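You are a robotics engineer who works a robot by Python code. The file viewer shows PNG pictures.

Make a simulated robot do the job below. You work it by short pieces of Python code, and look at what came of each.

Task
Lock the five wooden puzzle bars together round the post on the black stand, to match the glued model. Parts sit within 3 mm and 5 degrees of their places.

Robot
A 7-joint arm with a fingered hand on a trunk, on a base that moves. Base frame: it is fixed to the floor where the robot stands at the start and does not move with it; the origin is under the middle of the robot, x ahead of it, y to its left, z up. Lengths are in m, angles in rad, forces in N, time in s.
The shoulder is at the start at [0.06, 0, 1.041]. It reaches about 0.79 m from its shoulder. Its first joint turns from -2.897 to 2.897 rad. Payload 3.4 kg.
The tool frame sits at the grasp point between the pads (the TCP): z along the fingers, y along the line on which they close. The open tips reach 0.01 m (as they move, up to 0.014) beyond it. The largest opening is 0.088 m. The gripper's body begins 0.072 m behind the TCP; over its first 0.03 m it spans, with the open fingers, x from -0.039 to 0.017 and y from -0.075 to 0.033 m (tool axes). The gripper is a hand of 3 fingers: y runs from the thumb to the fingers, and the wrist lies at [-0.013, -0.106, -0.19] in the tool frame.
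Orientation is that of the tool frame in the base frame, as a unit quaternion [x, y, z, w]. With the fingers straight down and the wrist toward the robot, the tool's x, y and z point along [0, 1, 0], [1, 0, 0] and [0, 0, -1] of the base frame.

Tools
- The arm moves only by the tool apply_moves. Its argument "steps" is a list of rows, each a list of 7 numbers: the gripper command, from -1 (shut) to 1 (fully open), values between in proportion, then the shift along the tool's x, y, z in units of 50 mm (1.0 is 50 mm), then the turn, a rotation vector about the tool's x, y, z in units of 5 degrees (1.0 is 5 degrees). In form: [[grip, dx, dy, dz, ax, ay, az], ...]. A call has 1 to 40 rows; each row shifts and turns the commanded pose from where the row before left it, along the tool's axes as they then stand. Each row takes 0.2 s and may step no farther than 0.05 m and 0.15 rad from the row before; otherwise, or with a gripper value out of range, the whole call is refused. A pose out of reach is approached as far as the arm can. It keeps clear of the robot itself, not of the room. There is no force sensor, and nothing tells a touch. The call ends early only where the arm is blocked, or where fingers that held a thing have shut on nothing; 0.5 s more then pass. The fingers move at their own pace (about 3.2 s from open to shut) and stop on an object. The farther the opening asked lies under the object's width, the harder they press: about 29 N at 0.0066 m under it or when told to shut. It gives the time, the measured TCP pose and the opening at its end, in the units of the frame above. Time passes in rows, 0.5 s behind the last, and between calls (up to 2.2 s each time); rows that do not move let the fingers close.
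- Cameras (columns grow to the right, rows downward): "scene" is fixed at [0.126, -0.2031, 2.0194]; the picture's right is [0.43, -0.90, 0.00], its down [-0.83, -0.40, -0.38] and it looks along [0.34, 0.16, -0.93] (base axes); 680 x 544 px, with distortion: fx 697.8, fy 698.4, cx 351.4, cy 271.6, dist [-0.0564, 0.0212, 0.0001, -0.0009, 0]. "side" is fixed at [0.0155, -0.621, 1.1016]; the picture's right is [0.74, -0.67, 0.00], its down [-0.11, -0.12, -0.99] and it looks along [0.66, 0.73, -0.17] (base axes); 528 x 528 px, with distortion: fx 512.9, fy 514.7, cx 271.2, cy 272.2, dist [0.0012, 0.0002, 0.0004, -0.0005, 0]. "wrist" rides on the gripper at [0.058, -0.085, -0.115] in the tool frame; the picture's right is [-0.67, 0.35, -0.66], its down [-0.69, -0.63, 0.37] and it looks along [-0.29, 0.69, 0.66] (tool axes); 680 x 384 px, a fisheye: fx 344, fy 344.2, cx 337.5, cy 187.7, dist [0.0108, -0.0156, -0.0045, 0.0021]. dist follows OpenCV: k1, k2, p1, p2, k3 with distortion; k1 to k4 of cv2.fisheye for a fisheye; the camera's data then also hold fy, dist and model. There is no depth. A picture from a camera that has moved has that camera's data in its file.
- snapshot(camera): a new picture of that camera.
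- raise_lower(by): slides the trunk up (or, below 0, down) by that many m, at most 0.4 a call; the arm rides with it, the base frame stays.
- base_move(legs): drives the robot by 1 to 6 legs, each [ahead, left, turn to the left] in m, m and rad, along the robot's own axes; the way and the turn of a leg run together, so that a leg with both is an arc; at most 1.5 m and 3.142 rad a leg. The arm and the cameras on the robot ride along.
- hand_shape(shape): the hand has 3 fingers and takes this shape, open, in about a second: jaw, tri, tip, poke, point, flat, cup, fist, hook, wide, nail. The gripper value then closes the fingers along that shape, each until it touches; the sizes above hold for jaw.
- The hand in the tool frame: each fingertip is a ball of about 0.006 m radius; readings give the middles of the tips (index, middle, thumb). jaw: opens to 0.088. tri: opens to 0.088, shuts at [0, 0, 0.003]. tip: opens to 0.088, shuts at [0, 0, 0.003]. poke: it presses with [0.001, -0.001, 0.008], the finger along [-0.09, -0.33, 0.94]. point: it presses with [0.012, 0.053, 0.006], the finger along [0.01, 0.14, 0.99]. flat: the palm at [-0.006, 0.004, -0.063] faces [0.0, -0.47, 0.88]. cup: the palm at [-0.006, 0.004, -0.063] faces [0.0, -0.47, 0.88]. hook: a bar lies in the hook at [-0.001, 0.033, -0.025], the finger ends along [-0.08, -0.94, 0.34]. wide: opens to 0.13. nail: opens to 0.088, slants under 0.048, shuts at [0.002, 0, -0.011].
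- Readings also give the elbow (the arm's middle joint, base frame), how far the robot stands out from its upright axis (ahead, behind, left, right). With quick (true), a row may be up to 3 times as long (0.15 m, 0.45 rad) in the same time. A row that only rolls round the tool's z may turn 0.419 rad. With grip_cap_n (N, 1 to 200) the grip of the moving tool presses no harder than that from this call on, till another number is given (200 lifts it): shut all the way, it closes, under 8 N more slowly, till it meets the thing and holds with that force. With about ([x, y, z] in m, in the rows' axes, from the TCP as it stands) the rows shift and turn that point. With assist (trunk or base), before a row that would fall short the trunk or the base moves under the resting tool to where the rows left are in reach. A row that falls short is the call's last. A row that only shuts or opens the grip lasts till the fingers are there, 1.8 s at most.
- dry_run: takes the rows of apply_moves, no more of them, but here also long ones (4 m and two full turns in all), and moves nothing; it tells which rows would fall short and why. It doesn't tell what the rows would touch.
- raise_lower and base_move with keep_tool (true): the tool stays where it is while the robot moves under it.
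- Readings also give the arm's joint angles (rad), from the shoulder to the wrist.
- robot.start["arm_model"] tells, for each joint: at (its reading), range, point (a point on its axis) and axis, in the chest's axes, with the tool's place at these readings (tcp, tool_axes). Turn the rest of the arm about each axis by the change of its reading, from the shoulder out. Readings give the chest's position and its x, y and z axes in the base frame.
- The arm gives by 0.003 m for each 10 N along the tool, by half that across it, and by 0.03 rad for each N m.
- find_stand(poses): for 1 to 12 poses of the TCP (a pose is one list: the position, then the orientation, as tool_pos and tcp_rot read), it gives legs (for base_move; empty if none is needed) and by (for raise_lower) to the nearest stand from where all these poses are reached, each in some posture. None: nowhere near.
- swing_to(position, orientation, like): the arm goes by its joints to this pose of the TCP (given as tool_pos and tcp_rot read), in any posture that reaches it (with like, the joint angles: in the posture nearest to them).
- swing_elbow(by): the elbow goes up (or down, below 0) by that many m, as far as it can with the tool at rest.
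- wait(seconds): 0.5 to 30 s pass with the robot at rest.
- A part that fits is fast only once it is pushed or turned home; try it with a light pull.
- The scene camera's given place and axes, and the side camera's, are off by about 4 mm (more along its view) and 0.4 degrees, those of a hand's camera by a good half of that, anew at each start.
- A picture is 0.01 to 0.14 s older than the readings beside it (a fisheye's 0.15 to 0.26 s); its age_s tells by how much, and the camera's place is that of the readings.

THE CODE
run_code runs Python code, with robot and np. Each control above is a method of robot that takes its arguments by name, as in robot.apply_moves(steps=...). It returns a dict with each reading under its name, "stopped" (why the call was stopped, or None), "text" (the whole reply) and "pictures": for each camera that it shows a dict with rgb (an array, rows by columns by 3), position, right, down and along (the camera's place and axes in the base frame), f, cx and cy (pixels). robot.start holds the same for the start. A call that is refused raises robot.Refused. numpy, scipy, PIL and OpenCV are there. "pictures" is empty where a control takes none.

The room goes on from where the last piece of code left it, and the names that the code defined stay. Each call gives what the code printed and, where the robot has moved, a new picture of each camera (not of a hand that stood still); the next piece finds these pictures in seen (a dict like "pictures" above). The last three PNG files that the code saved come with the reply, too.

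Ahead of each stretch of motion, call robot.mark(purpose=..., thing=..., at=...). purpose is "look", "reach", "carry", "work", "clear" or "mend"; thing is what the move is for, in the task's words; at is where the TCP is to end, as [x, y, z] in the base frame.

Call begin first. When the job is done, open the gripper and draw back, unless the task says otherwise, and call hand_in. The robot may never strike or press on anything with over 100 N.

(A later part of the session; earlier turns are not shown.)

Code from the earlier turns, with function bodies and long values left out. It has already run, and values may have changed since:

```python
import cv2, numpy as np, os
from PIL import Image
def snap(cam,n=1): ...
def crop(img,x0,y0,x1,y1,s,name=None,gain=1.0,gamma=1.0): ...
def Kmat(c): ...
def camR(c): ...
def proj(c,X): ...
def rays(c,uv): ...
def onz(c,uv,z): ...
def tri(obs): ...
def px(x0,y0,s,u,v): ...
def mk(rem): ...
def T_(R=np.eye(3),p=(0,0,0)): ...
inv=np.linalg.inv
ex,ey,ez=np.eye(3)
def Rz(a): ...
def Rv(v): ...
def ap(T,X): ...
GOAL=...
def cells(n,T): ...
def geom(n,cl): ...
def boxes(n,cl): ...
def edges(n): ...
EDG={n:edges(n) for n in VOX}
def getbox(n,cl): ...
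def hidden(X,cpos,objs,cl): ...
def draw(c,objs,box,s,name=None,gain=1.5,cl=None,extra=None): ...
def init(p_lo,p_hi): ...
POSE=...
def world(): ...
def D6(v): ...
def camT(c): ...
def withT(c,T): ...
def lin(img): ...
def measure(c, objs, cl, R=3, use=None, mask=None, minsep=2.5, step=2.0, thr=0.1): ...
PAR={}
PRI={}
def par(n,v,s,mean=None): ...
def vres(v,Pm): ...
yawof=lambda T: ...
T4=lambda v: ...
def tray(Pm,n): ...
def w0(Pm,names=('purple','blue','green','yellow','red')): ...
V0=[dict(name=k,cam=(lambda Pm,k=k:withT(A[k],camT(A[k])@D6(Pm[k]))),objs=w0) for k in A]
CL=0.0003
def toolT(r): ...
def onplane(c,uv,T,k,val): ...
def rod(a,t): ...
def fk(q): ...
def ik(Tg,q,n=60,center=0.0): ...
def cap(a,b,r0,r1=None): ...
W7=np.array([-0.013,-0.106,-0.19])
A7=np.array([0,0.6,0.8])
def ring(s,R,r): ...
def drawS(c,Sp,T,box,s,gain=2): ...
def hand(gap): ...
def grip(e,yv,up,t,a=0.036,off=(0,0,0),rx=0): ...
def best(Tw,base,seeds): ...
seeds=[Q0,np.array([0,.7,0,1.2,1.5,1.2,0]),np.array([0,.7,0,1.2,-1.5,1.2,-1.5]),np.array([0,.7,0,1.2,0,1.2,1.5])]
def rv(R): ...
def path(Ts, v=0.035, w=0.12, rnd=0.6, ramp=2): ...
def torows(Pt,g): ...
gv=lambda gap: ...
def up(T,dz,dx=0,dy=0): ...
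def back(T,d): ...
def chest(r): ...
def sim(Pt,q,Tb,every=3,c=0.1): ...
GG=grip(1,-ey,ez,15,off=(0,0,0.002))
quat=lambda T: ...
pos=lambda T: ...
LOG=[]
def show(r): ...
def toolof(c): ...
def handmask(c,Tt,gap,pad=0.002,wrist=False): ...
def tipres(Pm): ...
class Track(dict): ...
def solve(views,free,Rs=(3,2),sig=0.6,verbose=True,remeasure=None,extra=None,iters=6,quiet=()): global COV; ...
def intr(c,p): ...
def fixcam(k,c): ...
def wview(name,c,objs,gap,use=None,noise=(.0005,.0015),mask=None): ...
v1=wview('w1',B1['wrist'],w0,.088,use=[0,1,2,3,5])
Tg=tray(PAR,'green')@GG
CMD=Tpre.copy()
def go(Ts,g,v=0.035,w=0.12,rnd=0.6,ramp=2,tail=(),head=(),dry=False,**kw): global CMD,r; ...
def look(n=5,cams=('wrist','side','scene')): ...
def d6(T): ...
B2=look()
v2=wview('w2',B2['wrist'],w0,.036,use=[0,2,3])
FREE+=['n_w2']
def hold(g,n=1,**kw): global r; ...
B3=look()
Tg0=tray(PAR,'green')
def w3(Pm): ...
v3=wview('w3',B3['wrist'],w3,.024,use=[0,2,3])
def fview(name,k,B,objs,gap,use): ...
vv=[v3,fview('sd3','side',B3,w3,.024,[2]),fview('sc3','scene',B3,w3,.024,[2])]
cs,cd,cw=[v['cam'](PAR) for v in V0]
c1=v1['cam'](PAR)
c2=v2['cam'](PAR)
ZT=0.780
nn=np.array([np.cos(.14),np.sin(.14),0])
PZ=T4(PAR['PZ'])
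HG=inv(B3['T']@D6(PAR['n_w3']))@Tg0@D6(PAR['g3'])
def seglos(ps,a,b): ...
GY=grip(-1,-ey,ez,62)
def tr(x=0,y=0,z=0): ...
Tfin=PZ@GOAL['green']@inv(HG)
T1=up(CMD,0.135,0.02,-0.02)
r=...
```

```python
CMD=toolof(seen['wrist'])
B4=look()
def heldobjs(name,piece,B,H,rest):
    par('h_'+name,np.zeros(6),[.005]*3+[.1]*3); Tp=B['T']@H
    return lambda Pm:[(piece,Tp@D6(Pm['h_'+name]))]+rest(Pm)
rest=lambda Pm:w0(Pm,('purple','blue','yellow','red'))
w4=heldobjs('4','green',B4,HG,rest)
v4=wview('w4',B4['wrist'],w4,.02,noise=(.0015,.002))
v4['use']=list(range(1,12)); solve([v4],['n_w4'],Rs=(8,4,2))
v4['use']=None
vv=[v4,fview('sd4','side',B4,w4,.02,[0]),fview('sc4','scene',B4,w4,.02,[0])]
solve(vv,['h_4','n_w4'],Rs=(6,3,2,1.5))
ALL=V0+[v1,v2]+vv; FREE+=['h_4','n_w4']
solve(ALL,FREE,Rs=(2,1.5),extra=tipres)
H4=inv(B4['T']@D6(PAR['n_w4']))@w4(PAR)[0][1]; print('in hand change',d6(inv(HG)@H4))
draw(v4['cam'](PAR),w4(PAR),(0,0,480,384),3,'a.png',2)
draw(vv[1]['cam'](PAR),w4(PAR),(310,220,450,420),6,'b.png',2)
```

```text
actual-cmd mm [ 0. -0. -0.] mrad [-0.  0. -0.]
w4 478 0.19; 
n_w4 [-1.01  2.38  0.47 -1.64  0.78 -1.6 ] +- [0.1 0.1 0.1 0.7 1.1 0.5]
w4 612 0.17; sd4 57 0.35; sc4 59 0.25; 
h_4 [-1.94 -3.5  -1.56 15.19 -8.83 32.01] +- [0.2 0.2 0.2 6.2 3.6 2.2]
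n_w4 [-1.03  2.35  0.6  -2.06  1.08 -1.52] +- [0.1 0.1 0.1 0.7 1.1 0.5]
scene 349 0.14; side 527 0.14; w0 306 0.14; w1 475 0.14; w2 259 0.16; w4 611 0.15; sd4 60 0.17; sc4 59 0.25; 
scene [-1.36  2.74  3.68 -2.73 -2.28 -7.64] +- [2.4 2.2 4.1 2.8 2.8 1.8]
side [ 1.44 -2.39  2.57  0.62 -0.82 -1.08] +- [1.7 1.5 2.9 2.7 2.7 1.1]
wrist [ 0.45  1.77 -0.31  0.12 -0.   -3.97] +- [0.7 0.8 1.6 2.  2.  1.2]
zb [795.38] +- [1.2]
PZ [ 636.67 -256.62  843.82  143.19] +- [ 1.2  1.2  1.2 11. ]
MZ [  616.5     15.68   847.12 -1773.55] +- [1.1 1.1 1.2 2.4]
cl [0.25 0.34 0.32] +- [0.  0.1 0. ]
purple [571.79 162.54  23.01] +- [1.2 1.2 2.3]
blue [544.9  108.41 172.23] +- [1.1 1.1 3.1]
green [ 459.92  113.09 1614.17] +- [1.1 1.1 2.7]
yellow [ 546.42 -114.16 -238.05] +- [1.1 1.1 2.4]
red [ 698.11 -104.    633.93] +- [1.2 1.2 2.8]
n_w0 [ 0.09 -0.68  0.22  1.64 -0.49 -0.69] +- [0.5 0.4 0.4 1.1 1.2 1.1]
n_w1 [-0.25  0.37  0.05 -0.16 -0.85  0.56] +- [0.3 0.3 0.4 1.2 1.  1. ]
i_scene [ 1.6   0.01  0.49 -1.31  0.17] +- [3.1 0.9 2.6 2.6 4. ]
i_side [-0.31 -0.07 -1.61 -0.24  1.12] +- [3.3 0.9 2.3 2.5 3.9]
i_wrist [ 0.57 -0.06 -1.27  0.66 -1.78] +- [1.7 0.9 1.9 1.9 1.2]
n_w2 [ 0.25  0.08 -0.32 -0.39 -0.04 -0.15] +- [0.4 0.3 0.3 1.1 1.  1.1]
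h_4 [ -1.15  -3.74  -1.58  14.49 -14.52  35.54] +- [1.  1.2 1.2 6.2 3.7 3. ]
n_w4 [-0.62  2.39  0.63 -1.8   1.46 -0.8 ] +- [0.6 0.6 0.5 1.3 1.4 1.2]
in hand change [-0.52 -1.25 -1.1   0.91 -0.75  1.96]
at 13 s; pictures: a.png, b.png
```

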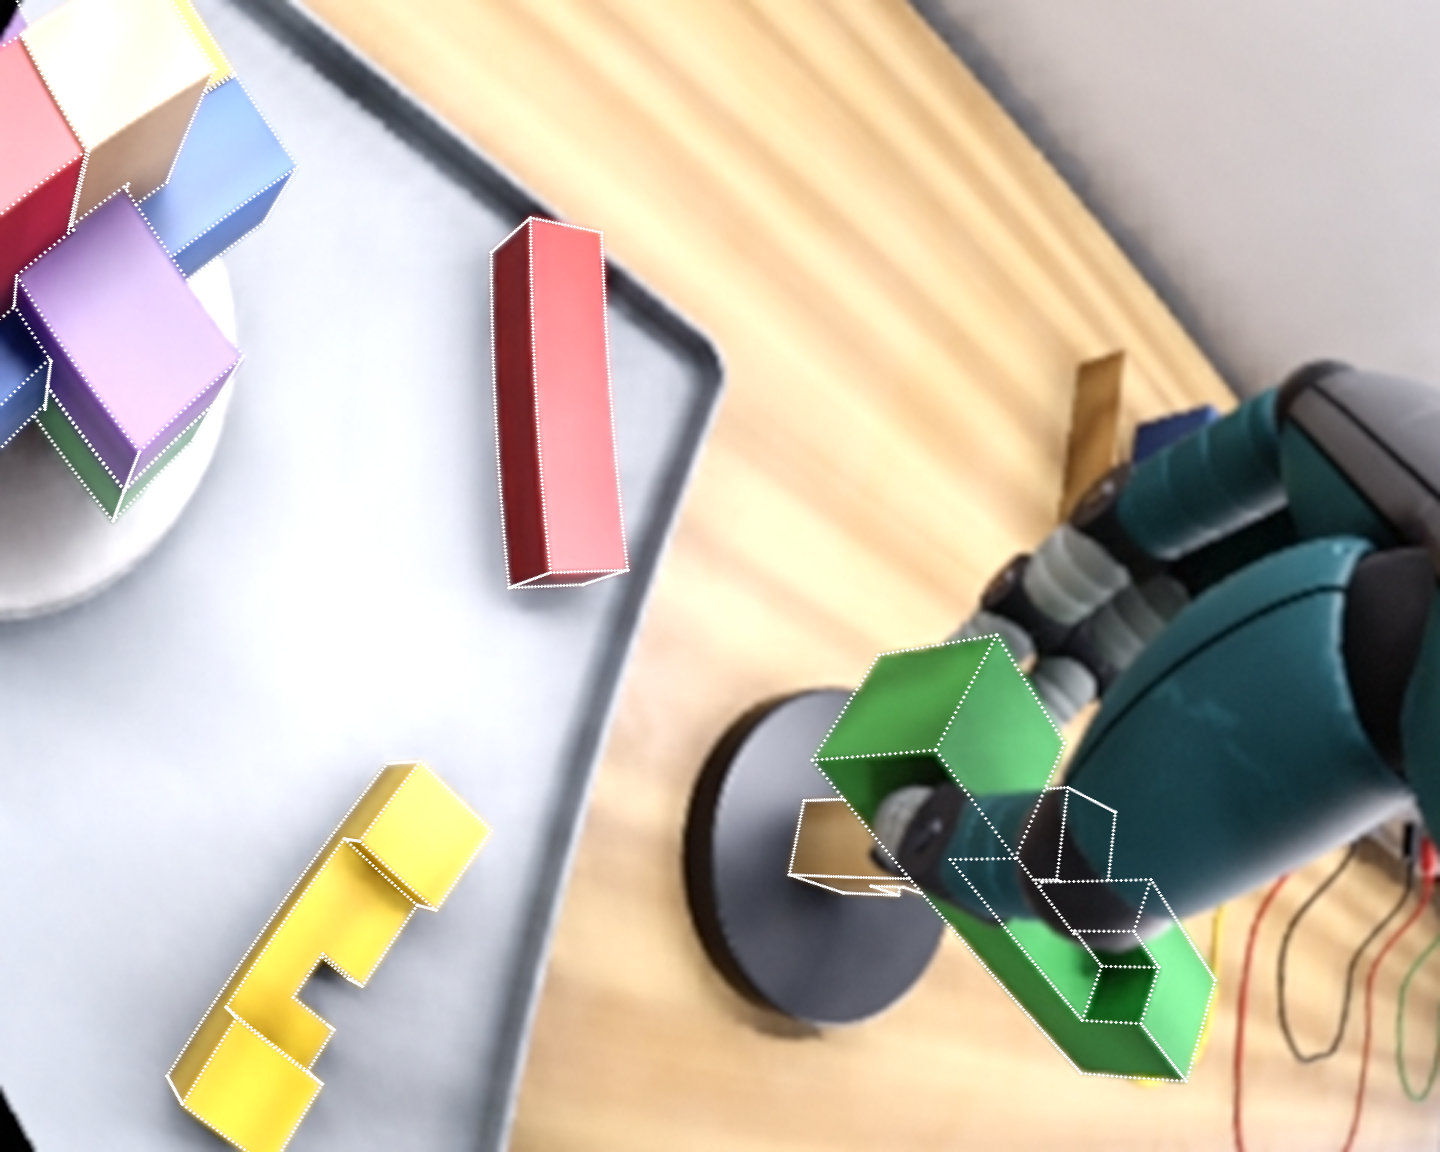

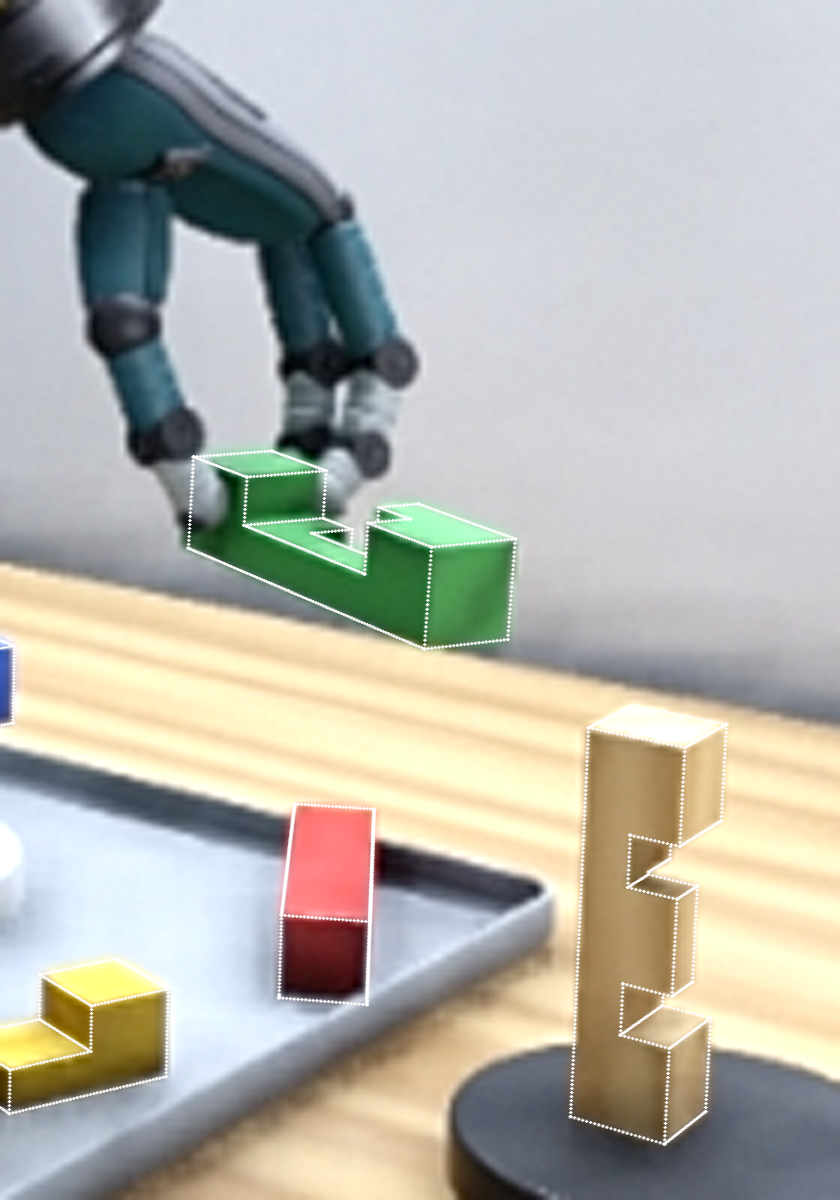

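```python
cd=V0[1]['cam'](PAR); Tt=B4['T']@D6(PAR['n_w4'])
for n,q,x in [('tIP',(165,435),0.001),('tMCP',(122,325),0.003),('iDIP',(305,440),.008),('iPIP',(312,357),.011),('mDIP',(362,452),-.012),('mPIP',(383,360),-.015),('mMCP',(335,210),-.014),('ttip',(200,505),-0.001)]:
    print(n,onplane(cd,[px(310,220,6,*q)],Tt,0,x))
def sdf_box(X,lo,hi):
    d=np.maximum(lo-X,X-hi); return np.linalg.norm(np.maximum(d,0),axis=1)+np.minimum(d.max(1),0)
c4=v4['cam'](PAR); c1=v1['cam'](PAR); c2=v2['cam'](PAR)
ZR=0.7965
print('right rim',onz(c4,[px(0,0,3,*q) for q in [(712,420),(620,650),(525,1100)]],ZR))
print('left rim',onz(c1,[[172,259],[200,217],[260,139],[330,55]],ZR),onz(c2,[[245,250],[300,158],[385,29]],ZR))
print('rim corner',tri([(c1,[338,49]),(V0[0]['cam'](PAR),px(230,160,4,282,47)),(c2,[393,23])]))
```

```text
tIP [[ 0.001  -0.0225 -0.015 ]]
tMCP [[ 0.003  -0.0298 -0.043 ]]
iDIP [[ 0.008  0.024 -0.01 ]]
iPIP [[ 0.011   0.0316 -0.031 ]]
mDIP [[-0.012   0.0262 -0.0054]]
mPIP [[-0.015   0.034  -0.0275]]
mMCP [[-0.014   0.0259 -0.0659]]
ttip [[-0.001  -0.0162  0.003 ]]
right rim [[ 0.7299 -0.1494  0.7965]
 [ 0.6515 -0.1547  0.7965]
 [ 0.5333 -0.175   0.7965]]
left rim [[0.4364 0.179  0.7965]
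 [0.4659 0.1828 0.7965]
 [0.5392 0.1902 0.7965]
 [0.6834 0.2063 0.7965]] [[0.4299 0.1789 0.7965]
 [0.4828 0.1853 0.7965]
 [0.668  0.2065 0.7965]]
rim corner (array([0.7157, 0.2046, 0.7909]), [np.float64(1.0), np.float64(1.5), np.float64(0.6)])
at 13 s; pictures: none, as the robot has not moved
```

```python
def hand(gap):
    h=gap/2+0.006; k=(0.05-h)/0.035; L=lambda a,b:np.array(a)*(1-k)+np.array(b)*k
    tI=L([.001,-.044,-.016],[.001,-.0225,-.015]); tM=L([.003,-.0355,-.044],[.003,-.031,-.043]); iD=L([.007,.046,-.010],[.008,.024,-.009]); iP=L([.009,.039,-.030],[.011,.032,-.030]); mD=L([-.013,.052,-.010],[-.012,.0265,-.0055]); mP=L([-.014,.051,-.033],[-.015,.036,-.0275])
    F=[cap([0,-h,.002],tI,.006,.007),cap(tI,tM,.008,.009),cap(np.array(tM)-[0,0,.006],[.006,-.024,-.074],.011,.013),
       cap([.005,h,.002],iD,.006,.0065),cap(iD,iP,.0065,.008),cap(iP,[.009,.024,-.066],.008),
       cap([-.009,h,.003],mD,.006,.0065),cap(mD,mP,.0065,.008),cap(mP,[-.014,.025,-.066],.008)]
    for x in (.004,-.006,-.014): F.append(cap([x,.016,-.071],[x,-.04,-.095],.013,.016))
    F+=[ring(.09,.036,.01),ring(.075,.039,.01),ring(.05,.044,.012),ring(.03,.044,.012),np.r_[W7,.055][None],cap([.058,-.088,-.118],[.062,-.096,-.126],.015),cap([.058,-.09,-.12],W7+.085*A7,.007)]
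    return np.vstack(F)
TRAY=T_(Rz(0.112),(0.586,0.0155,0)); THX,THY=0.151,0.179
def cyl(X,c,R,z0,z1):
    d=np.c_[np.hypot(X[:,0]-c[0],X[:,1]-c[1])-R,np.maximum(z0-X[:,2],X[:,2]-z1)]; return np.linalg.norm(np.maximum(d,0),axis=1)+np.minimum(d.max(1),0)
def envd(X,objs):
    D={}; Xt=ap(inv(TRAY),X); zf=PAR['zb'][0]-0.0117; pz=PAR['PZ']; mz=PAR['MZ']
    D['table']=sdf_box(X@Rz(0.14),np.array([.394,-2,.74]),np.array([1.0,.6,zf-.003]))
    D['floor']=sdf_box(Xt,np.array([-THX,-THY,.78]),np.array([THX,THY,zf]))
    D['rim']=np.min([sdf_box(Xt,np.array(lo+[.78])-[.003,.003,0],np.array(hi+[ZR])+[.003,.003,0]) for lo,hi in [([-THX,-THY],[-THX,THY]),([THX,-THY],[THX,THY]),([-THX,-THY],[THX,-THY]),([-THX,THY],[THX,THY])]],0)
    D['stand']=cyl(X,pz,.055,.77,pz[2]-.048); D['mstand']=np.minimum(cyl(X,mz,.055,.77,mz[2]-.048),sdf_box(X,np.array([.585,.066,.78]),np.array([.635,.085,.812])))
    D['router']=sdf_box(X@Rz(0.14),np.array([.735,-1,.74]),np.array([.95,-.44,.85]))
    for i,(n,T) in enumerate(objs):
        x=ap(inv(T),X); D[n+str(i)]=np.min([sdf_box(x,lo,hi) for lo,hi in getbox(n,CL)],0)
    return D
def surf(n):
    return np.vstack([p0+d0*CL+np.linspace(0,1,int(np.linalg.norm(p1-p0)/.003)+1)[:,None]*(p1+d1*CL-p0-d0*CL) for p0,p1,d0,d1,cv in EDG[n]])
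def clear(Pt,gap,objs,held=None,lim=0.015):
    Sp=hand(gap); res={}; P2=[Pt[0]]
    for a,b in zip(Pt[:-1],Pt[1:]):
        D=inv(a)@b; m=int(max(np.linalg.norm(D[:3,3])/.008,np.linalg.norm(rv(D[:3,:3]))/.06))+1
        P2+=[a@T_(Rv(rv(D[:3,:3])*s),D[:3,3]*s) for s in np.arange(1,m+1)/m]
    Sf=surf(held[0]) if held else None
    for i,T in enumerate(P2):
        for k,d in envd(ap(T,Sp[:,:3]),objs).items():
            d=d-Sp[:,3]; j=d.argmin()
            if d[j]<res.get('hand-'+k,(lim,))[0]: res['hand-'+k]=(d[j],i/max(1,len(P2)-1),np.round(Sp[j,:3]*1000))
        if held:
            for k,d in envd(ap(T@held[1],Sf),objs).items():
                if d.min()<res.get('piece-'+k,(lim,))[0]: res['piece-'+k]=(d.min(),i/max(1,len(P2)-1),np.round(Sf[d.argmin()]*1000))
    for k,v in res.items(): print('   ',k,'%.1f mm at %.2f'%(v[0]*1000,v[1]),v[2])
    return min([v[0] for v in res.values()]+[lim])
PZ=T4(PAR['PZ'])
def at(n,H,x=0,y=0,z=0): return T4(PAR['PZ'])@tr(x,y,z)@GOAL[n]@inv(H)
He=inv(CMD)@w4(PAR)[0][1]; offw=(B4['T']@D6(PAR['n_w4']))[:3,3]-CMD[:3,3]; print(offw)
sh=T_(np.eye(3),-offw)
Ws=[sh@at('green',H4,0,-40,98),sh@at('green',H4,0,-32,20),sh@at('green',H4,0,-20,0)]
Pt=go(Ws,-1,v=[.03,.025,.012],dry=True)
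cmin=clear([inv(sh)@T for T in Pt],.019,rest(PAR),('green',H4)); print('final'); clear([at('green',H4)],.032,rest(PAR))
if cmin>0.005:
    robot.mark(purpose='carry',thing='green puzzle bar',at=pos(at('green',H4)))
    go(Ws,-1,v=[.03,.025,.012])
```

```text
[ 0.0021 -0.0014 -0.0004]
17 every row is in reach
fingertips at the last pose, as now bent (base frame): [[0.682, -0.283, 0.833], [0.668, -0.286, 0.836], [0.671, -0.253, 0.834]]
    piece-post4 8.6 mm at 1.00 [ -9.  12. -12.]
final
{'stopped': None, 't': 16.9, 'tool_pos': [0.676, -0.2696, 0.8369], 'tcp_rot': [0.987, 0.08, -0.137, 0.025], 'finger_gap': 0.0175, 'fingertips': [[0.0046, 0.0134, 0.0032], [-0.0087, 0.0139, 0.0027], [0.0003, -0.0171, 0.0017]], 'joint angles': [-0.415, 1.018, -0.354, 1.145, -0.333, 1.381, 1.747], 'elbow': [0.4218, -0.2154, 1.1516], 'robot x, y, heading': [0.15, -0.3399, 0.136], 'chest position': [0.1515, -0.3378, 1.0409]}
at 17 s; pictures: scene, wrist, side
```

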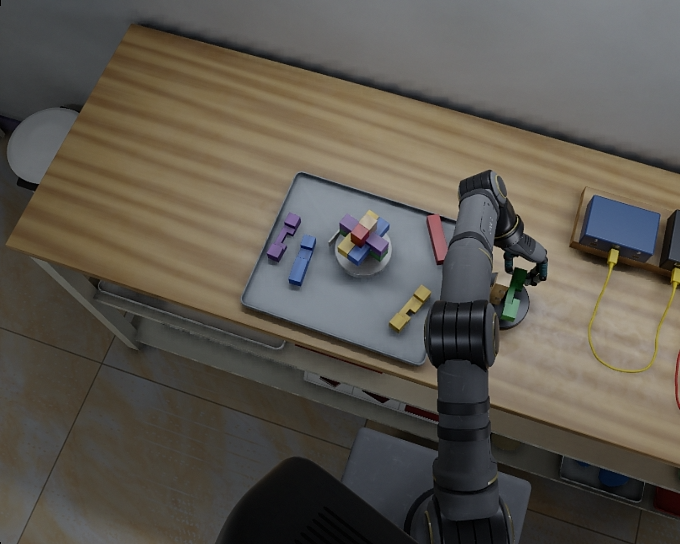

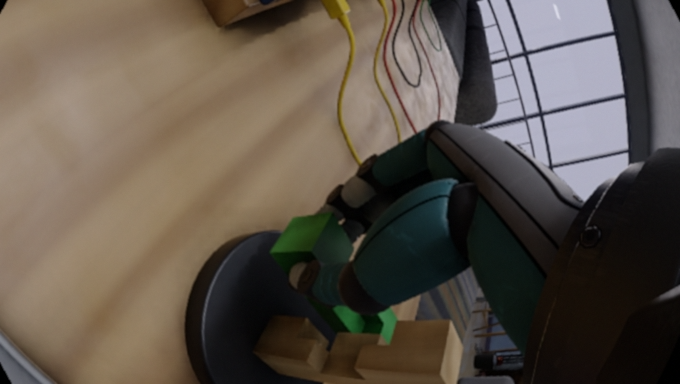

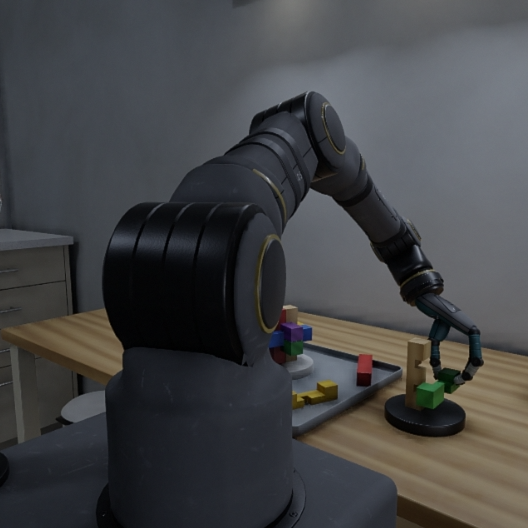

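```python
def armmask(c,r):
    ps=ap(chest(r),fk(np.array(r['joint angles']))[1]); m=np.zeros(c['rgb'].shape[:2],np.uint8)
    Sp=np.vstack([cap(ps[0],ps[1],.06),cap(ps[1],ps[3],.05),cap(ps[3],ps[5],.04,.036)])
    for q,s in zip(proj(c,Sp[:,:3]),Sp):
        if abs(q).max()<3000: cv2.circle(m,(int(q[0]),int(q[1])),int(c['f']*s[3]/((s[:3]-c['position'])@c['along'])),1,-1)
    return m>0
def inpz(n,d):  # d: shift and turn about the piece's middle, puzzle axes
    G=GOAL[n]; return T_(Rv(d[3:6])@G[:3,:3],G[:3,3]+d[:3])
def dev(n,Tw):
    L=inv(T4(PAR['PZ']))@Tw; G=GOAL[n]; return np.r_[L[:3,3]-G[:3,3],rv(L[:3,:3]@G[:3,:3].T)]
def fmt(d): return np.round(np.r_[d[:3]*1000,np.degrees(d[3:])],2)
def stage(name,B,inits,ontray,gap):
    for n,d in inits.items(): par(n+'_'+name,d,[.004]*3+[.06]*3)
    names=list(inits)
    objs=lambda Pm:[(n,T4(Pm['PZ'])@inpz(n,Pm[n+'_'+name])) for n in names]+w0(Pm,ontray)
    ip=len(names)+len(ontray); use=list(range(len(names)))+[ip]
    vw=wview('w'+name,B['wrist'],objs,gap,noise=(.0015,.003)); PAR['n_w'+name][:3]=B['T'][:3,:3].T@offw; PRI['n_w'+name][0][:3]=PAR['n_w'+name][:3]
    vs=[vw,fview('sd'+name,'side',B,objs,gap,use),fview('sc'+name,'scene',B,objs,gap,use)]
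    for v in vs[1:]: v['mask']=v['mask']|armmask(v['cam'](PAR),B['r']); v['step']=1.5
    return vs
def sheet(vs,name='a.png',ctr=None,rad=0.065,gains=(2.5,2.0,1.4),size=640,pts=False):
    ctr=PAR['PZ'][:3] if ctr is None else ctr; top=[];bot=[]
    for v,g in zip(vs,gains):
        c=v['cam'](PAR); H,W=c['rgb'].shape[:2]; q=proj(c,ctr)[0]; h=int(min(H/2-1,c['f']*rad/np.linalg.norm(ctr-c['position']))); x0=int(np.clip(q[0]-h,0,W-2*h)); y0=int(np.clip(q[1]-h,0,H-2*h)); s=size/(2*h)
        box=(x0,y0,x0+2*h,y0+2*h); im=draw(c,v['objs'](PAR),box,s,None,g)
        if pts:
            for q in (v['M'][:,9:11]-[x0,y0]+.5)*s-.5: cv2.circle(im,(int(q[0]*16),int(q[1]*16)),28,(255,0,0),-1,cv2.LINE_AA,4)
        top.append(cv2.resize(im,(size,size))); bot.append(cv2.resize(draw(c,[],box,s,None,g),(size,size)))
    Image.fromarray(np.vstack([np.hstack(top),np.hstack(bot)])).save(name)
B5=look(6)
vs5=stage('5',B5,{'green':np.array([0,-.02,0,0,0,0.])},('purple','blue','yellow','red'),.019)
solve(vs5,['green_5','n_w5'],Rs=(6,3,2,1.5))
ALL+=vs5; FREE+=['green_5','n_w5']; QUIET=['scene','side','i_scene','i_side','i_wrist','n_w0','n_w1','n_w2','h_4','n_w4','MZ']+list(POSE)
solve(ALL,FREE,Rs=(2,1.5),extra=tipres,quiet=QUIET); print(fmt(PAR['green_5']))
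sheet(vs5,pts=True)
```

```text
actual-cmd mm [ 2.04 -1.32 -0.46] mrad [-2.4 -1.8  4.7]
w5 289 0.17; sd5 184 0.15; sc5 55 0.16; 
green_5 [  2.81 -18.65  -0.43 -13.53 -17.94 -10.34] +- [0.1 0.1 0.1 9.6 3.  2.6]
n_w5 [ 2.28 -0.53 -0.95  3.46  1.58  1.02] +- [0.1 0.1 0.1 1.4 1.7 2.3]
scene 348 0.16; side 528 0.14; w0 307 0.14; w1 476 0.14; w2 260 0.17; w4 612 0.14; sd4 60 0.16; sc4 59 0.25; w5 289 0.15; sd5 185 0.14; sc5 55 0.13; 
wrist [ 0.54  2.03 -0.68 -0.13 -0.21 -3.54] +- [0.7 0.7 1.3 1.9 2.  1.2]
zb [795.39] +- [1.1]
PZ [ 636.02 -257.15  843.78  143.18] +- [0.9 0.9 1.1 4.9]
cl [0.24 0.3  0.26] +- [0.  0.1 0. ]
green_5 [  2.82 -18.74  -0.38 -12.74 -17.37  -9.75] +- [0.2 0.2 0.1 9.7 3.2 4.6]
n_w5 [ 1.84  0.4  -0.68  2.63  1.23  0.84] +- [1.1 0.9 0.5 1.7 1.9 2.6]
[  2.82 -18.74  -0.38  -0.73  -1.    -0.56]
at 17 s; pictures: a.png
```

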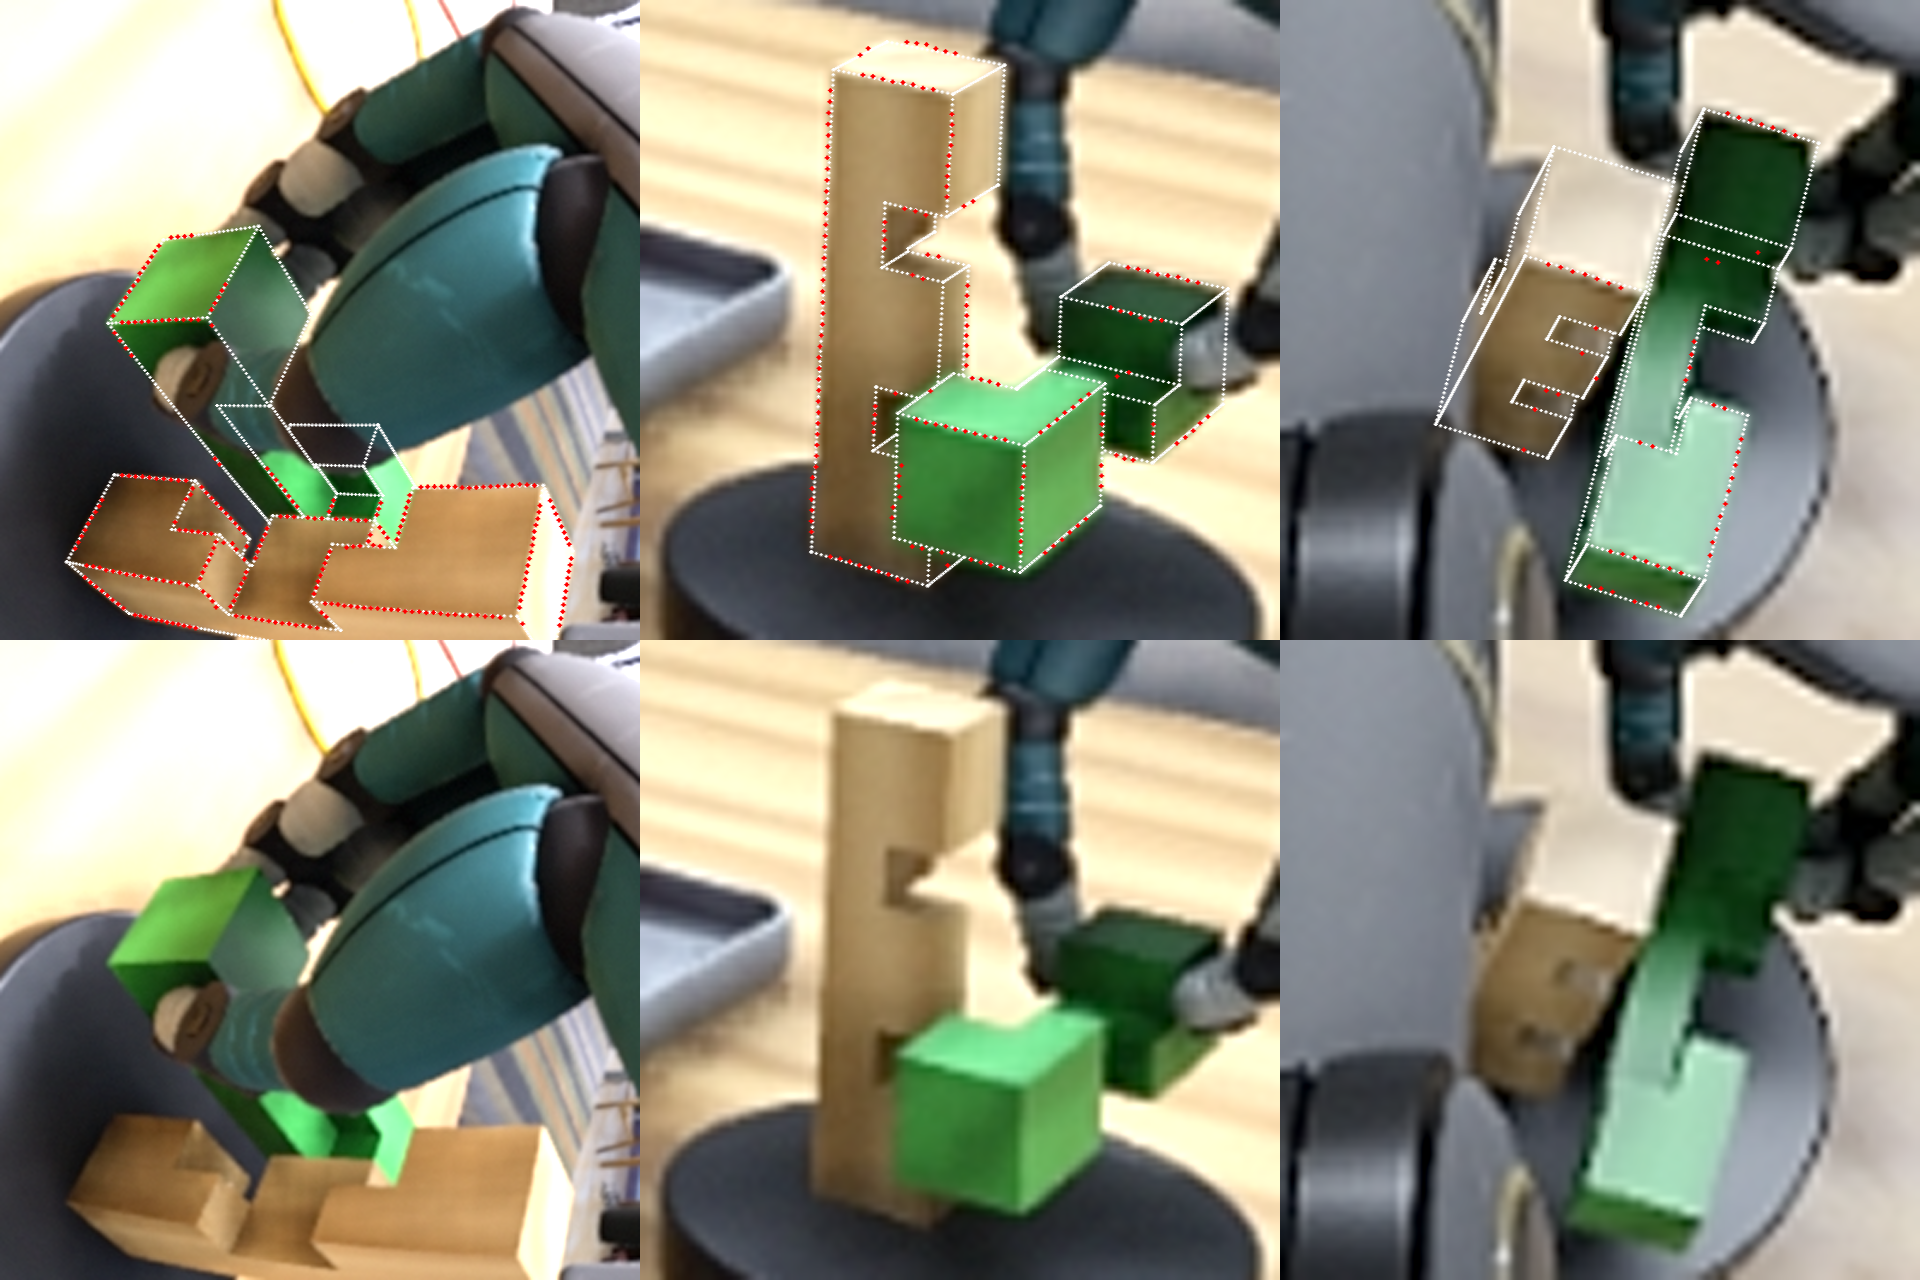

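```python
def mm(x=0,y=0,z=0,rx=0,ry=0,rz=0): return np.r_[np.array([x,y,z])/1000.,np.radians([rx,ry,rz])]
def corr(n,cur,tgt,Ttrue):
    Pz=T4(PAR['PZ']); return CMD@inv(Ttrue)@Pz@inpz(n,tgt)@inv(Pz@inpz(n,cur))@Ttrue
def true(B,name): return B['T']@D6(PAR['n_w'+name])
def check(name,inits,ontray,gap,Rs=(4,2.5,1.5,1.5),n=5,pic=True,**kw):
    global offw,B,vs,TT
    B=look(n); vs=stage(name,B,inits,ontray,gap)
    solve(vs,[k+'_'+name for k in inits]+['n_w'+name],Rs=Rs,verbose=False)
    sd=np.sqrt(np.diag(COV[0]))
    for v in vs: e=vres(v,PAR) if len(v['M']) else [9]; print(v['name'],len(e),'%.2f'%np.median(np.abs(e)),end='; ')
    print()
    for i,k in enumerate(inits): print(k,fmt(PAR[k+'_'+name]),'+-',fmt(sd[6*i:6*i+6])); CUR[k]=PAR[k+'_'+name].copy()
    TT=true(B,name); offw=TT[:3,3]-B['T'][:3,3]; print('true-read',np.round(offw*1000,2),'true-cmd',np.round((TT-CMD)[:3,3]*1000,2)); ST[name]=(B,vs)
    if pic: sheet(vs,pts=True,**kw)
CUR={}; ST={}; TR=('purple','blue','yellow','red')
TT=true(B5,'5'); offw=TT[:3,3]-B5['T'][:3,3]; print('true-cmd',np.round((TT-CMD)[:3,3]*1000,2))
go([corr('green',PAR['green_5'],mm(-.2,-13.6,0),TT)],-1,v=.003,ramp=1)
check('6',{'green':mm(-.2,-13.6,0)},TR,.019)
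```

```text
true-cmd [ 4.03 -1.4  -0.3 ]
{'stopped': None, 't': 18.2, 'tool_pos': [0.6722, -0.2633, 0.836], 'tcp_rot': [0.985, 0.084, -0.148, 0.022], 'finger_gap': 0.0175, 'fingertips': [[0.0046, 0.0134, 0.0032], [-0.0087, 0.0139, 0.0027], [0.0003, -0.0171, 0.0017]], 'joint angles': [-0.419, 1.019, -0.344, 1.141, -0.328, 1.396, 1.733], 'elbow': [0.4192, -0.2151, 1.1526], 'robot x, y, heading': [0.15, -0.3399, 0.136], 'chest position': [0.1514, -0.3378, 1.0409]}
actual-cmd mm [ 1.17 -0.72 -1.03] mrad [-4.6  3.4  4. ]
w6 278 0.14; sd6 165 0.14; sc6 61 0.15; 
green [  0.03 -13.07  -0.41  -0.65   0.23  -0.16] +- [0.15 0.13 0.12 0.58 0.19 0.15]
true-read [ 2.96 -0.36 -0.12] true-cmd [ 4.14 -1.08 -1.14]
at 18 s; pictures: scene, wrist, side, a.png
```

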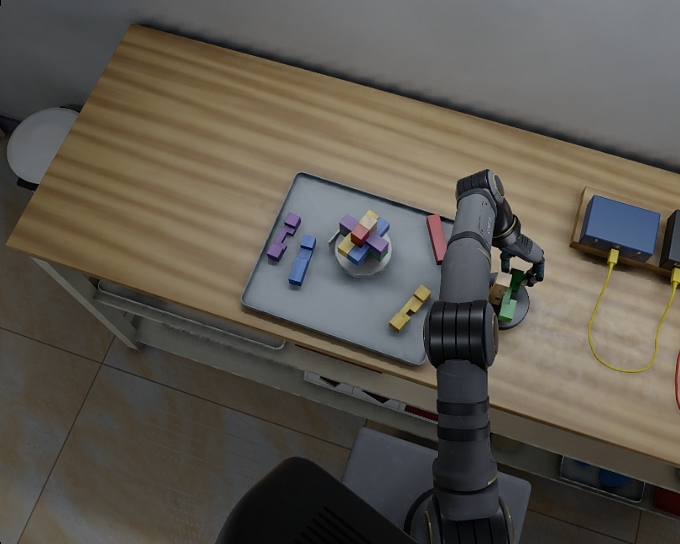

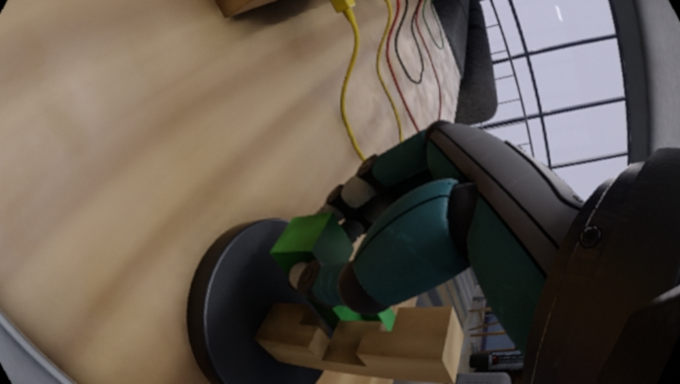

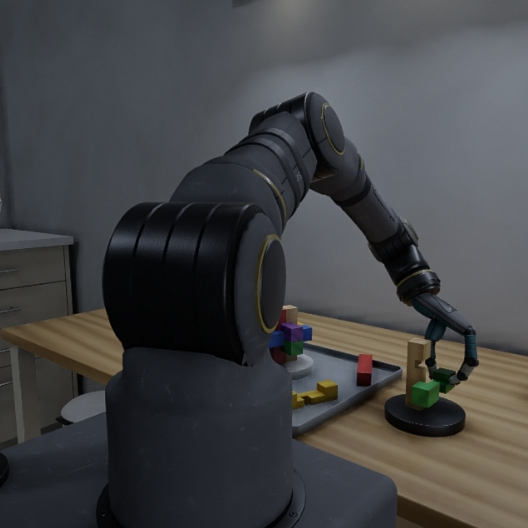

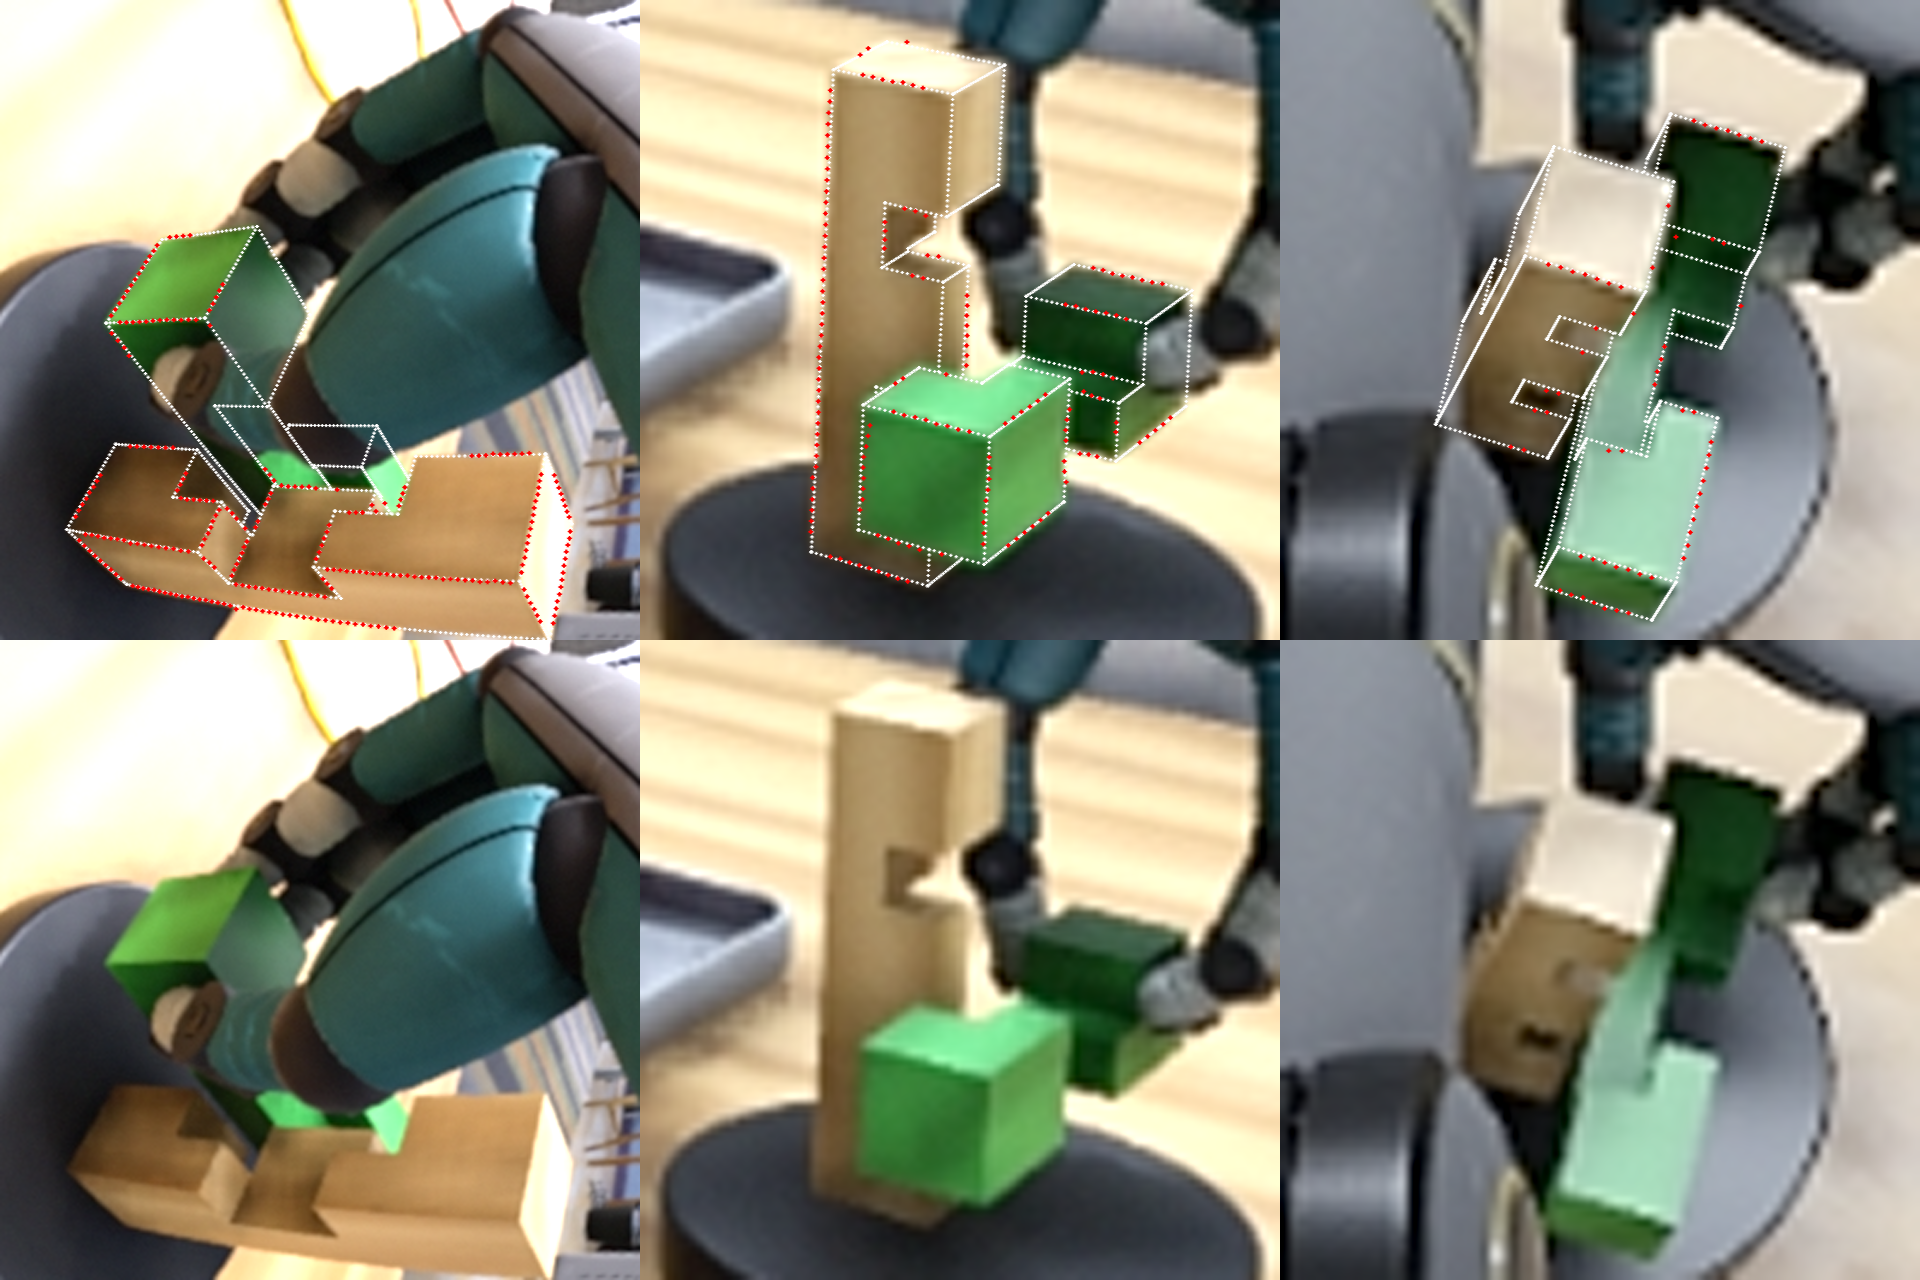

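```python
go([corr('green',CUR['green'],mm(-.1,-12.9,0.1,-0.3),TT)],-1,v=.003,ramp=0)
check('7',{'green':mm(-.1,-12.9,0)},TR,.019,pic=False)
```

```text
{'stopped': None, 't': 18.6, 'tool_pos': [0.6725, -0.2635, 0.8362], 'tcp_rot': [0.986, 0.085, -0.145, 0.017], 'finger_gap': 0.0175, 'fingertips': [[0.0046, 0.0134, 0.0032], [-0.0087, 0.0139, 0.0027], [0.0003, -0.0171, 0.0017]], 'joint angles': [-0.415, 1.012, -0.344, 1.148, -0.325, 1.388, 1.731], 'elbow': [0.4183, -0.2128, 1.1517], 'robot x, y, heading': [0.15, -0.3399, 0.136], 'chest position': [0.1514, -0.3378, 1.0409]}
actual-cmd mm [ 2.2  -0.82 -1.93] mrad [-3.5  1.5  0.9]
w7 280 0.14; sd7 166 0.14; sc7 62 0.11; 
green [ -0.1  -12.7   -0.63  -0.71   0.2    0.51] +- [0.15 0.13 0.11 0.54 0.19 0.15]
true-read [ 1.69  0.22 -0.28] true-cmd [ 3.88 -0.6  -2.21]
at 19 s; pictures: scene, wrist, side
```

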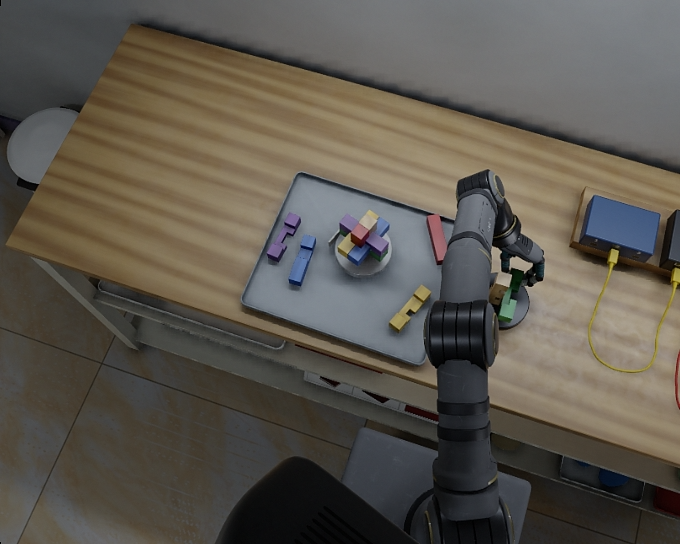

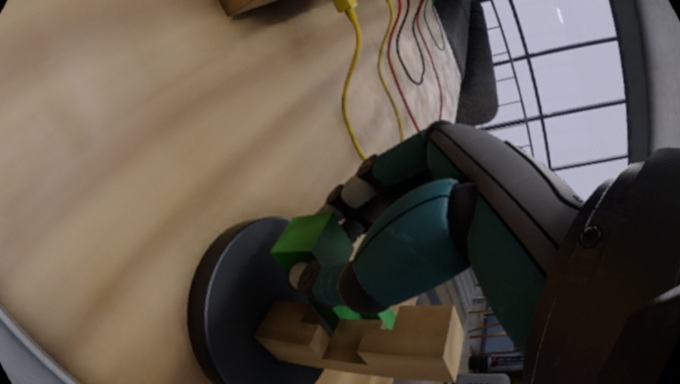

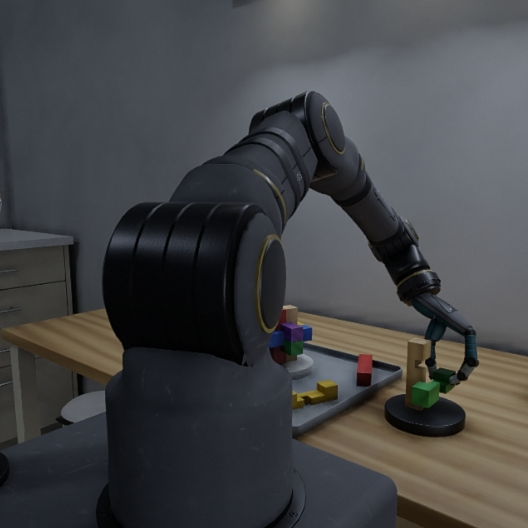

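```python
ST['5']=(B5,vs5)
def wd(a,b):
    R=T4(PAR['PZ'])[:3,:3]; return np.round(np.r_[R.T@(b[:3,3]-a[:3,3])*1000,R.T@rv(b[:3,:3]@a[:3,:3].T)*1000],2)
def fkT(r): return chest(r)@fk(np.array(r['joint angles']))[0]
def hist(names):
    for n in names:
        Bq=ST[n][0]; c=Bq['cmd']; print(n,'vision',wd(c,true(Bq,n)),'fk',wd(c,fkT(Bq['r'])),'cam',wd(c,Bq['T']),'tcp',wd(c,toolT(Bq['r'])))
hist('567')
for n in '567': print(d6(inv(H4)@inv(true(ST[n][0],n))@T4(PAR['PZ'])@inpz('green',PAR['green_'+n])))
print(wd(ST['6'][0]['cmd'],ST['7'][0]['cmd']))
rr=robot.snapshot(camera='wrist'); print(rr['text']); print(r['text'])
for Bq,n in [(B2,'2'),(B3,'3')]: ST[n]=(Bq,None)
hist('23')
```

```text
5 vision [ 3.79 -1.96 -0.3  -0.29 -2.7   3.2 ] fk [ 1.83 -1.72 -1.45 -2.65 -0.57  3.7 ] cam [ 1.83 -1.6  -0.46 -2.61 -1.48  4.69] tcp [ 0.98 -0.9  -0.75 -2.34 -1.05  6.05]
6 vision [ 3.94 -1.66 -1.14 -3.51  0.41  1.65] fk [ 1.32 -0.4  -1.81 -5.15  3.    4.38] cam [ 1.06 -0.88 -1.03 -4.06  3.97  3.98] tcp [ 1.02  0.43 -1.38 -6.7   3.51  3.28]
7 vision [ 3.76 -1.15 -2.21 -5.95  2.74  1.54] fk [ 1.9  -1.99 -1.77 -4.07  2.39 -0.21] cam [ 2.06 -1.13 -1.93 -3.25  1.94  0.93] tcp [ 1.44 -0.06 -1.84 -2.92  0.8   0.91]
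[ 0.17  1.25 -0.46 -0.72 -0.84 -0.74]
[ 0.25  1.43 -0.15 -1.18 -0.78 -0.82]
[ 0.44  1.13  0.11 -1.45 -0.71 -0.31]
[-0.15  0.24  0.66  6.03 -4.11  2.81]
taken
t: 18.6
tool_pos: [0.6725, -0.2635, 0.8362]
tcp_rot: [0.986, 0.085, -0.145, 0.017]
finger_gap: 0.0175
shape: jaw
fingertips: [[0.0046, 0.0134, 0.0032], [-0.0087, 0.0139, 0.0027], [0.0003, -0.0171, 0.0017]]
joint angles: [-0.415, 1.012, -0.344, 1.148, -0.325, 1.388, 1.731]
elbow: [0.4183, -0.2128, 1.1517]
joints allow a turn about the tool's z of: [0.524, -3.316]
trunk travel left (down, up): [-0.514, 0.076]
robot x, y, heading: [0.15, -0.3399, 0.136]
stands out: [0.636, 0.245, 0.268, 0.258]
chest position: [0.1514, -0.3378, 1.0409]
chest axes: [[0.9908, 0.1353, -0.0001], [-0.1353, 0.9908, -0.0008], [0.0, 0.0008, 1.0]]
2 vision [ 0.88 -0.71  0.22 -0.83  0.84  0.92] fk [ 0.78 -1.05  1.38 -1.59  2.14  0.06] cam [ 0.77 -1.06  0.04 -0.77  1.33  0.59] tcp [ 1.5  -0.81  0.85 -2.15  0.38  0.29]
3 vision [ 1.3  -1.71  0.73 -0.57  0.58  0.84] fk [ 0.82 -0.63  1.28  0.08  2.2   1.21] cam [ 0.83 -1.19  0.03 -0.69  1.37  0.39] tcp [ 1.48 -0.9   0.75 -2.15  0.38  0.29]
at 19 s; pictures: none, as the robot has not moved
```

```python
check('7b',{'green':CUR['green']},TR,.019,pic=False); print({k:B[k]['age_s'] for k in ['wrist','side','scene']})
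r=robot.wait(seconds=0.6); show(r)
check('8',{'green':CUR['green']},TR,.019,pic=False)
hist(['7','7b','8'])
```

```text
actual-cmd mm [ 2.2  -0.82 -1.93] mrad [-3.5  1.5  0.9]
w7b 278 0.15; sd7b 166 0.12; sc7b 62 0.09; 
green [ -0.1  -12.71  -0.64  -0.75   0.2    0.51] +- [0.15 0.13 0.11 0.54 0.19 0.15]
true-read [ 1.69  0.22 -0.28] true-cmd [ 3.89 -0.6  -2.21]
{'wrist': 0.217, 'side': 0.087, 'scene': 0.092}
{'stopped': None, 't': 19.2, 'tool_pos': [0.6727, -0.2633, 0.8364], 'tcp_rot': [0.986, 0.085, -0.145, 0.016], 'finger_gap': 0.0175, 'fingertips': [[0.0046, 0.0134, 0.0032], [-0.0087, 0.0139, 0.0027], [0.0003, -0.0171, 0.0017]], 'joint angles': [-0.415, 1.011, -0.342, 1.148, -0.325, 1.386, 1.73], 'elbow': [0.4183, -0.2128, 1.1517], 'robot x, y, heading': [0.15, -0.3399, 0.136], 'chest position': [0.1514, -0.3378, 1.0409]}
actual-cmd mm [ 2.28 -0.46 -0.89] mrad [0.3 0.3 0.8]
w8 279 0.14; sd8 168 0.12; sc8 60 0.11; 
green [  0.18 -12.84  -0.41  -0.31   0.03   0.34] +- [0.15 0.12 0.11 0.53 0.19 0.14]
true-read [ 1.97 -0.34 -0.9 ] true-cmd [ 4.25 -0.8  -1.79]
7 vision [ 3.76 -1.15 -2.21 -5.95  2.74  1.54] fk [ 1.9  -1.99 -1.77 -4.07  2.39 -0.21] cam [ 2.06 -1.13 -1.93 -3.25  1.94  0.93] tcp [ 1.44 -0.06 -1.84 -2.92  0.8   0.91]
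7b vision [ 3.76 -1.15 -2.21 -5.85  2.7   1.45] fk [ 1.9  -1.99 -1.77 -4.07  2.39 -0.21] cam [ 2.06 -1.13 -1.93 -3.25  1.94  0.93] tcp [ 1.44 -0.06 -1.84 -2.92  0.8   0.91]
8 vision [ 4.09 -1.4  -1.79  2.08 -0.56  0.94] fk [ 2.32 -1.   -1.8  -1.21  1.21  2.67] cam [ 2.19 -0.78 -0.89  0.38  0.29  0.75] tcp [ 1.67  0.11 -1.64 -0.94  0.69  0.62]
at 19 s; pictures: scene, wrist, side
```

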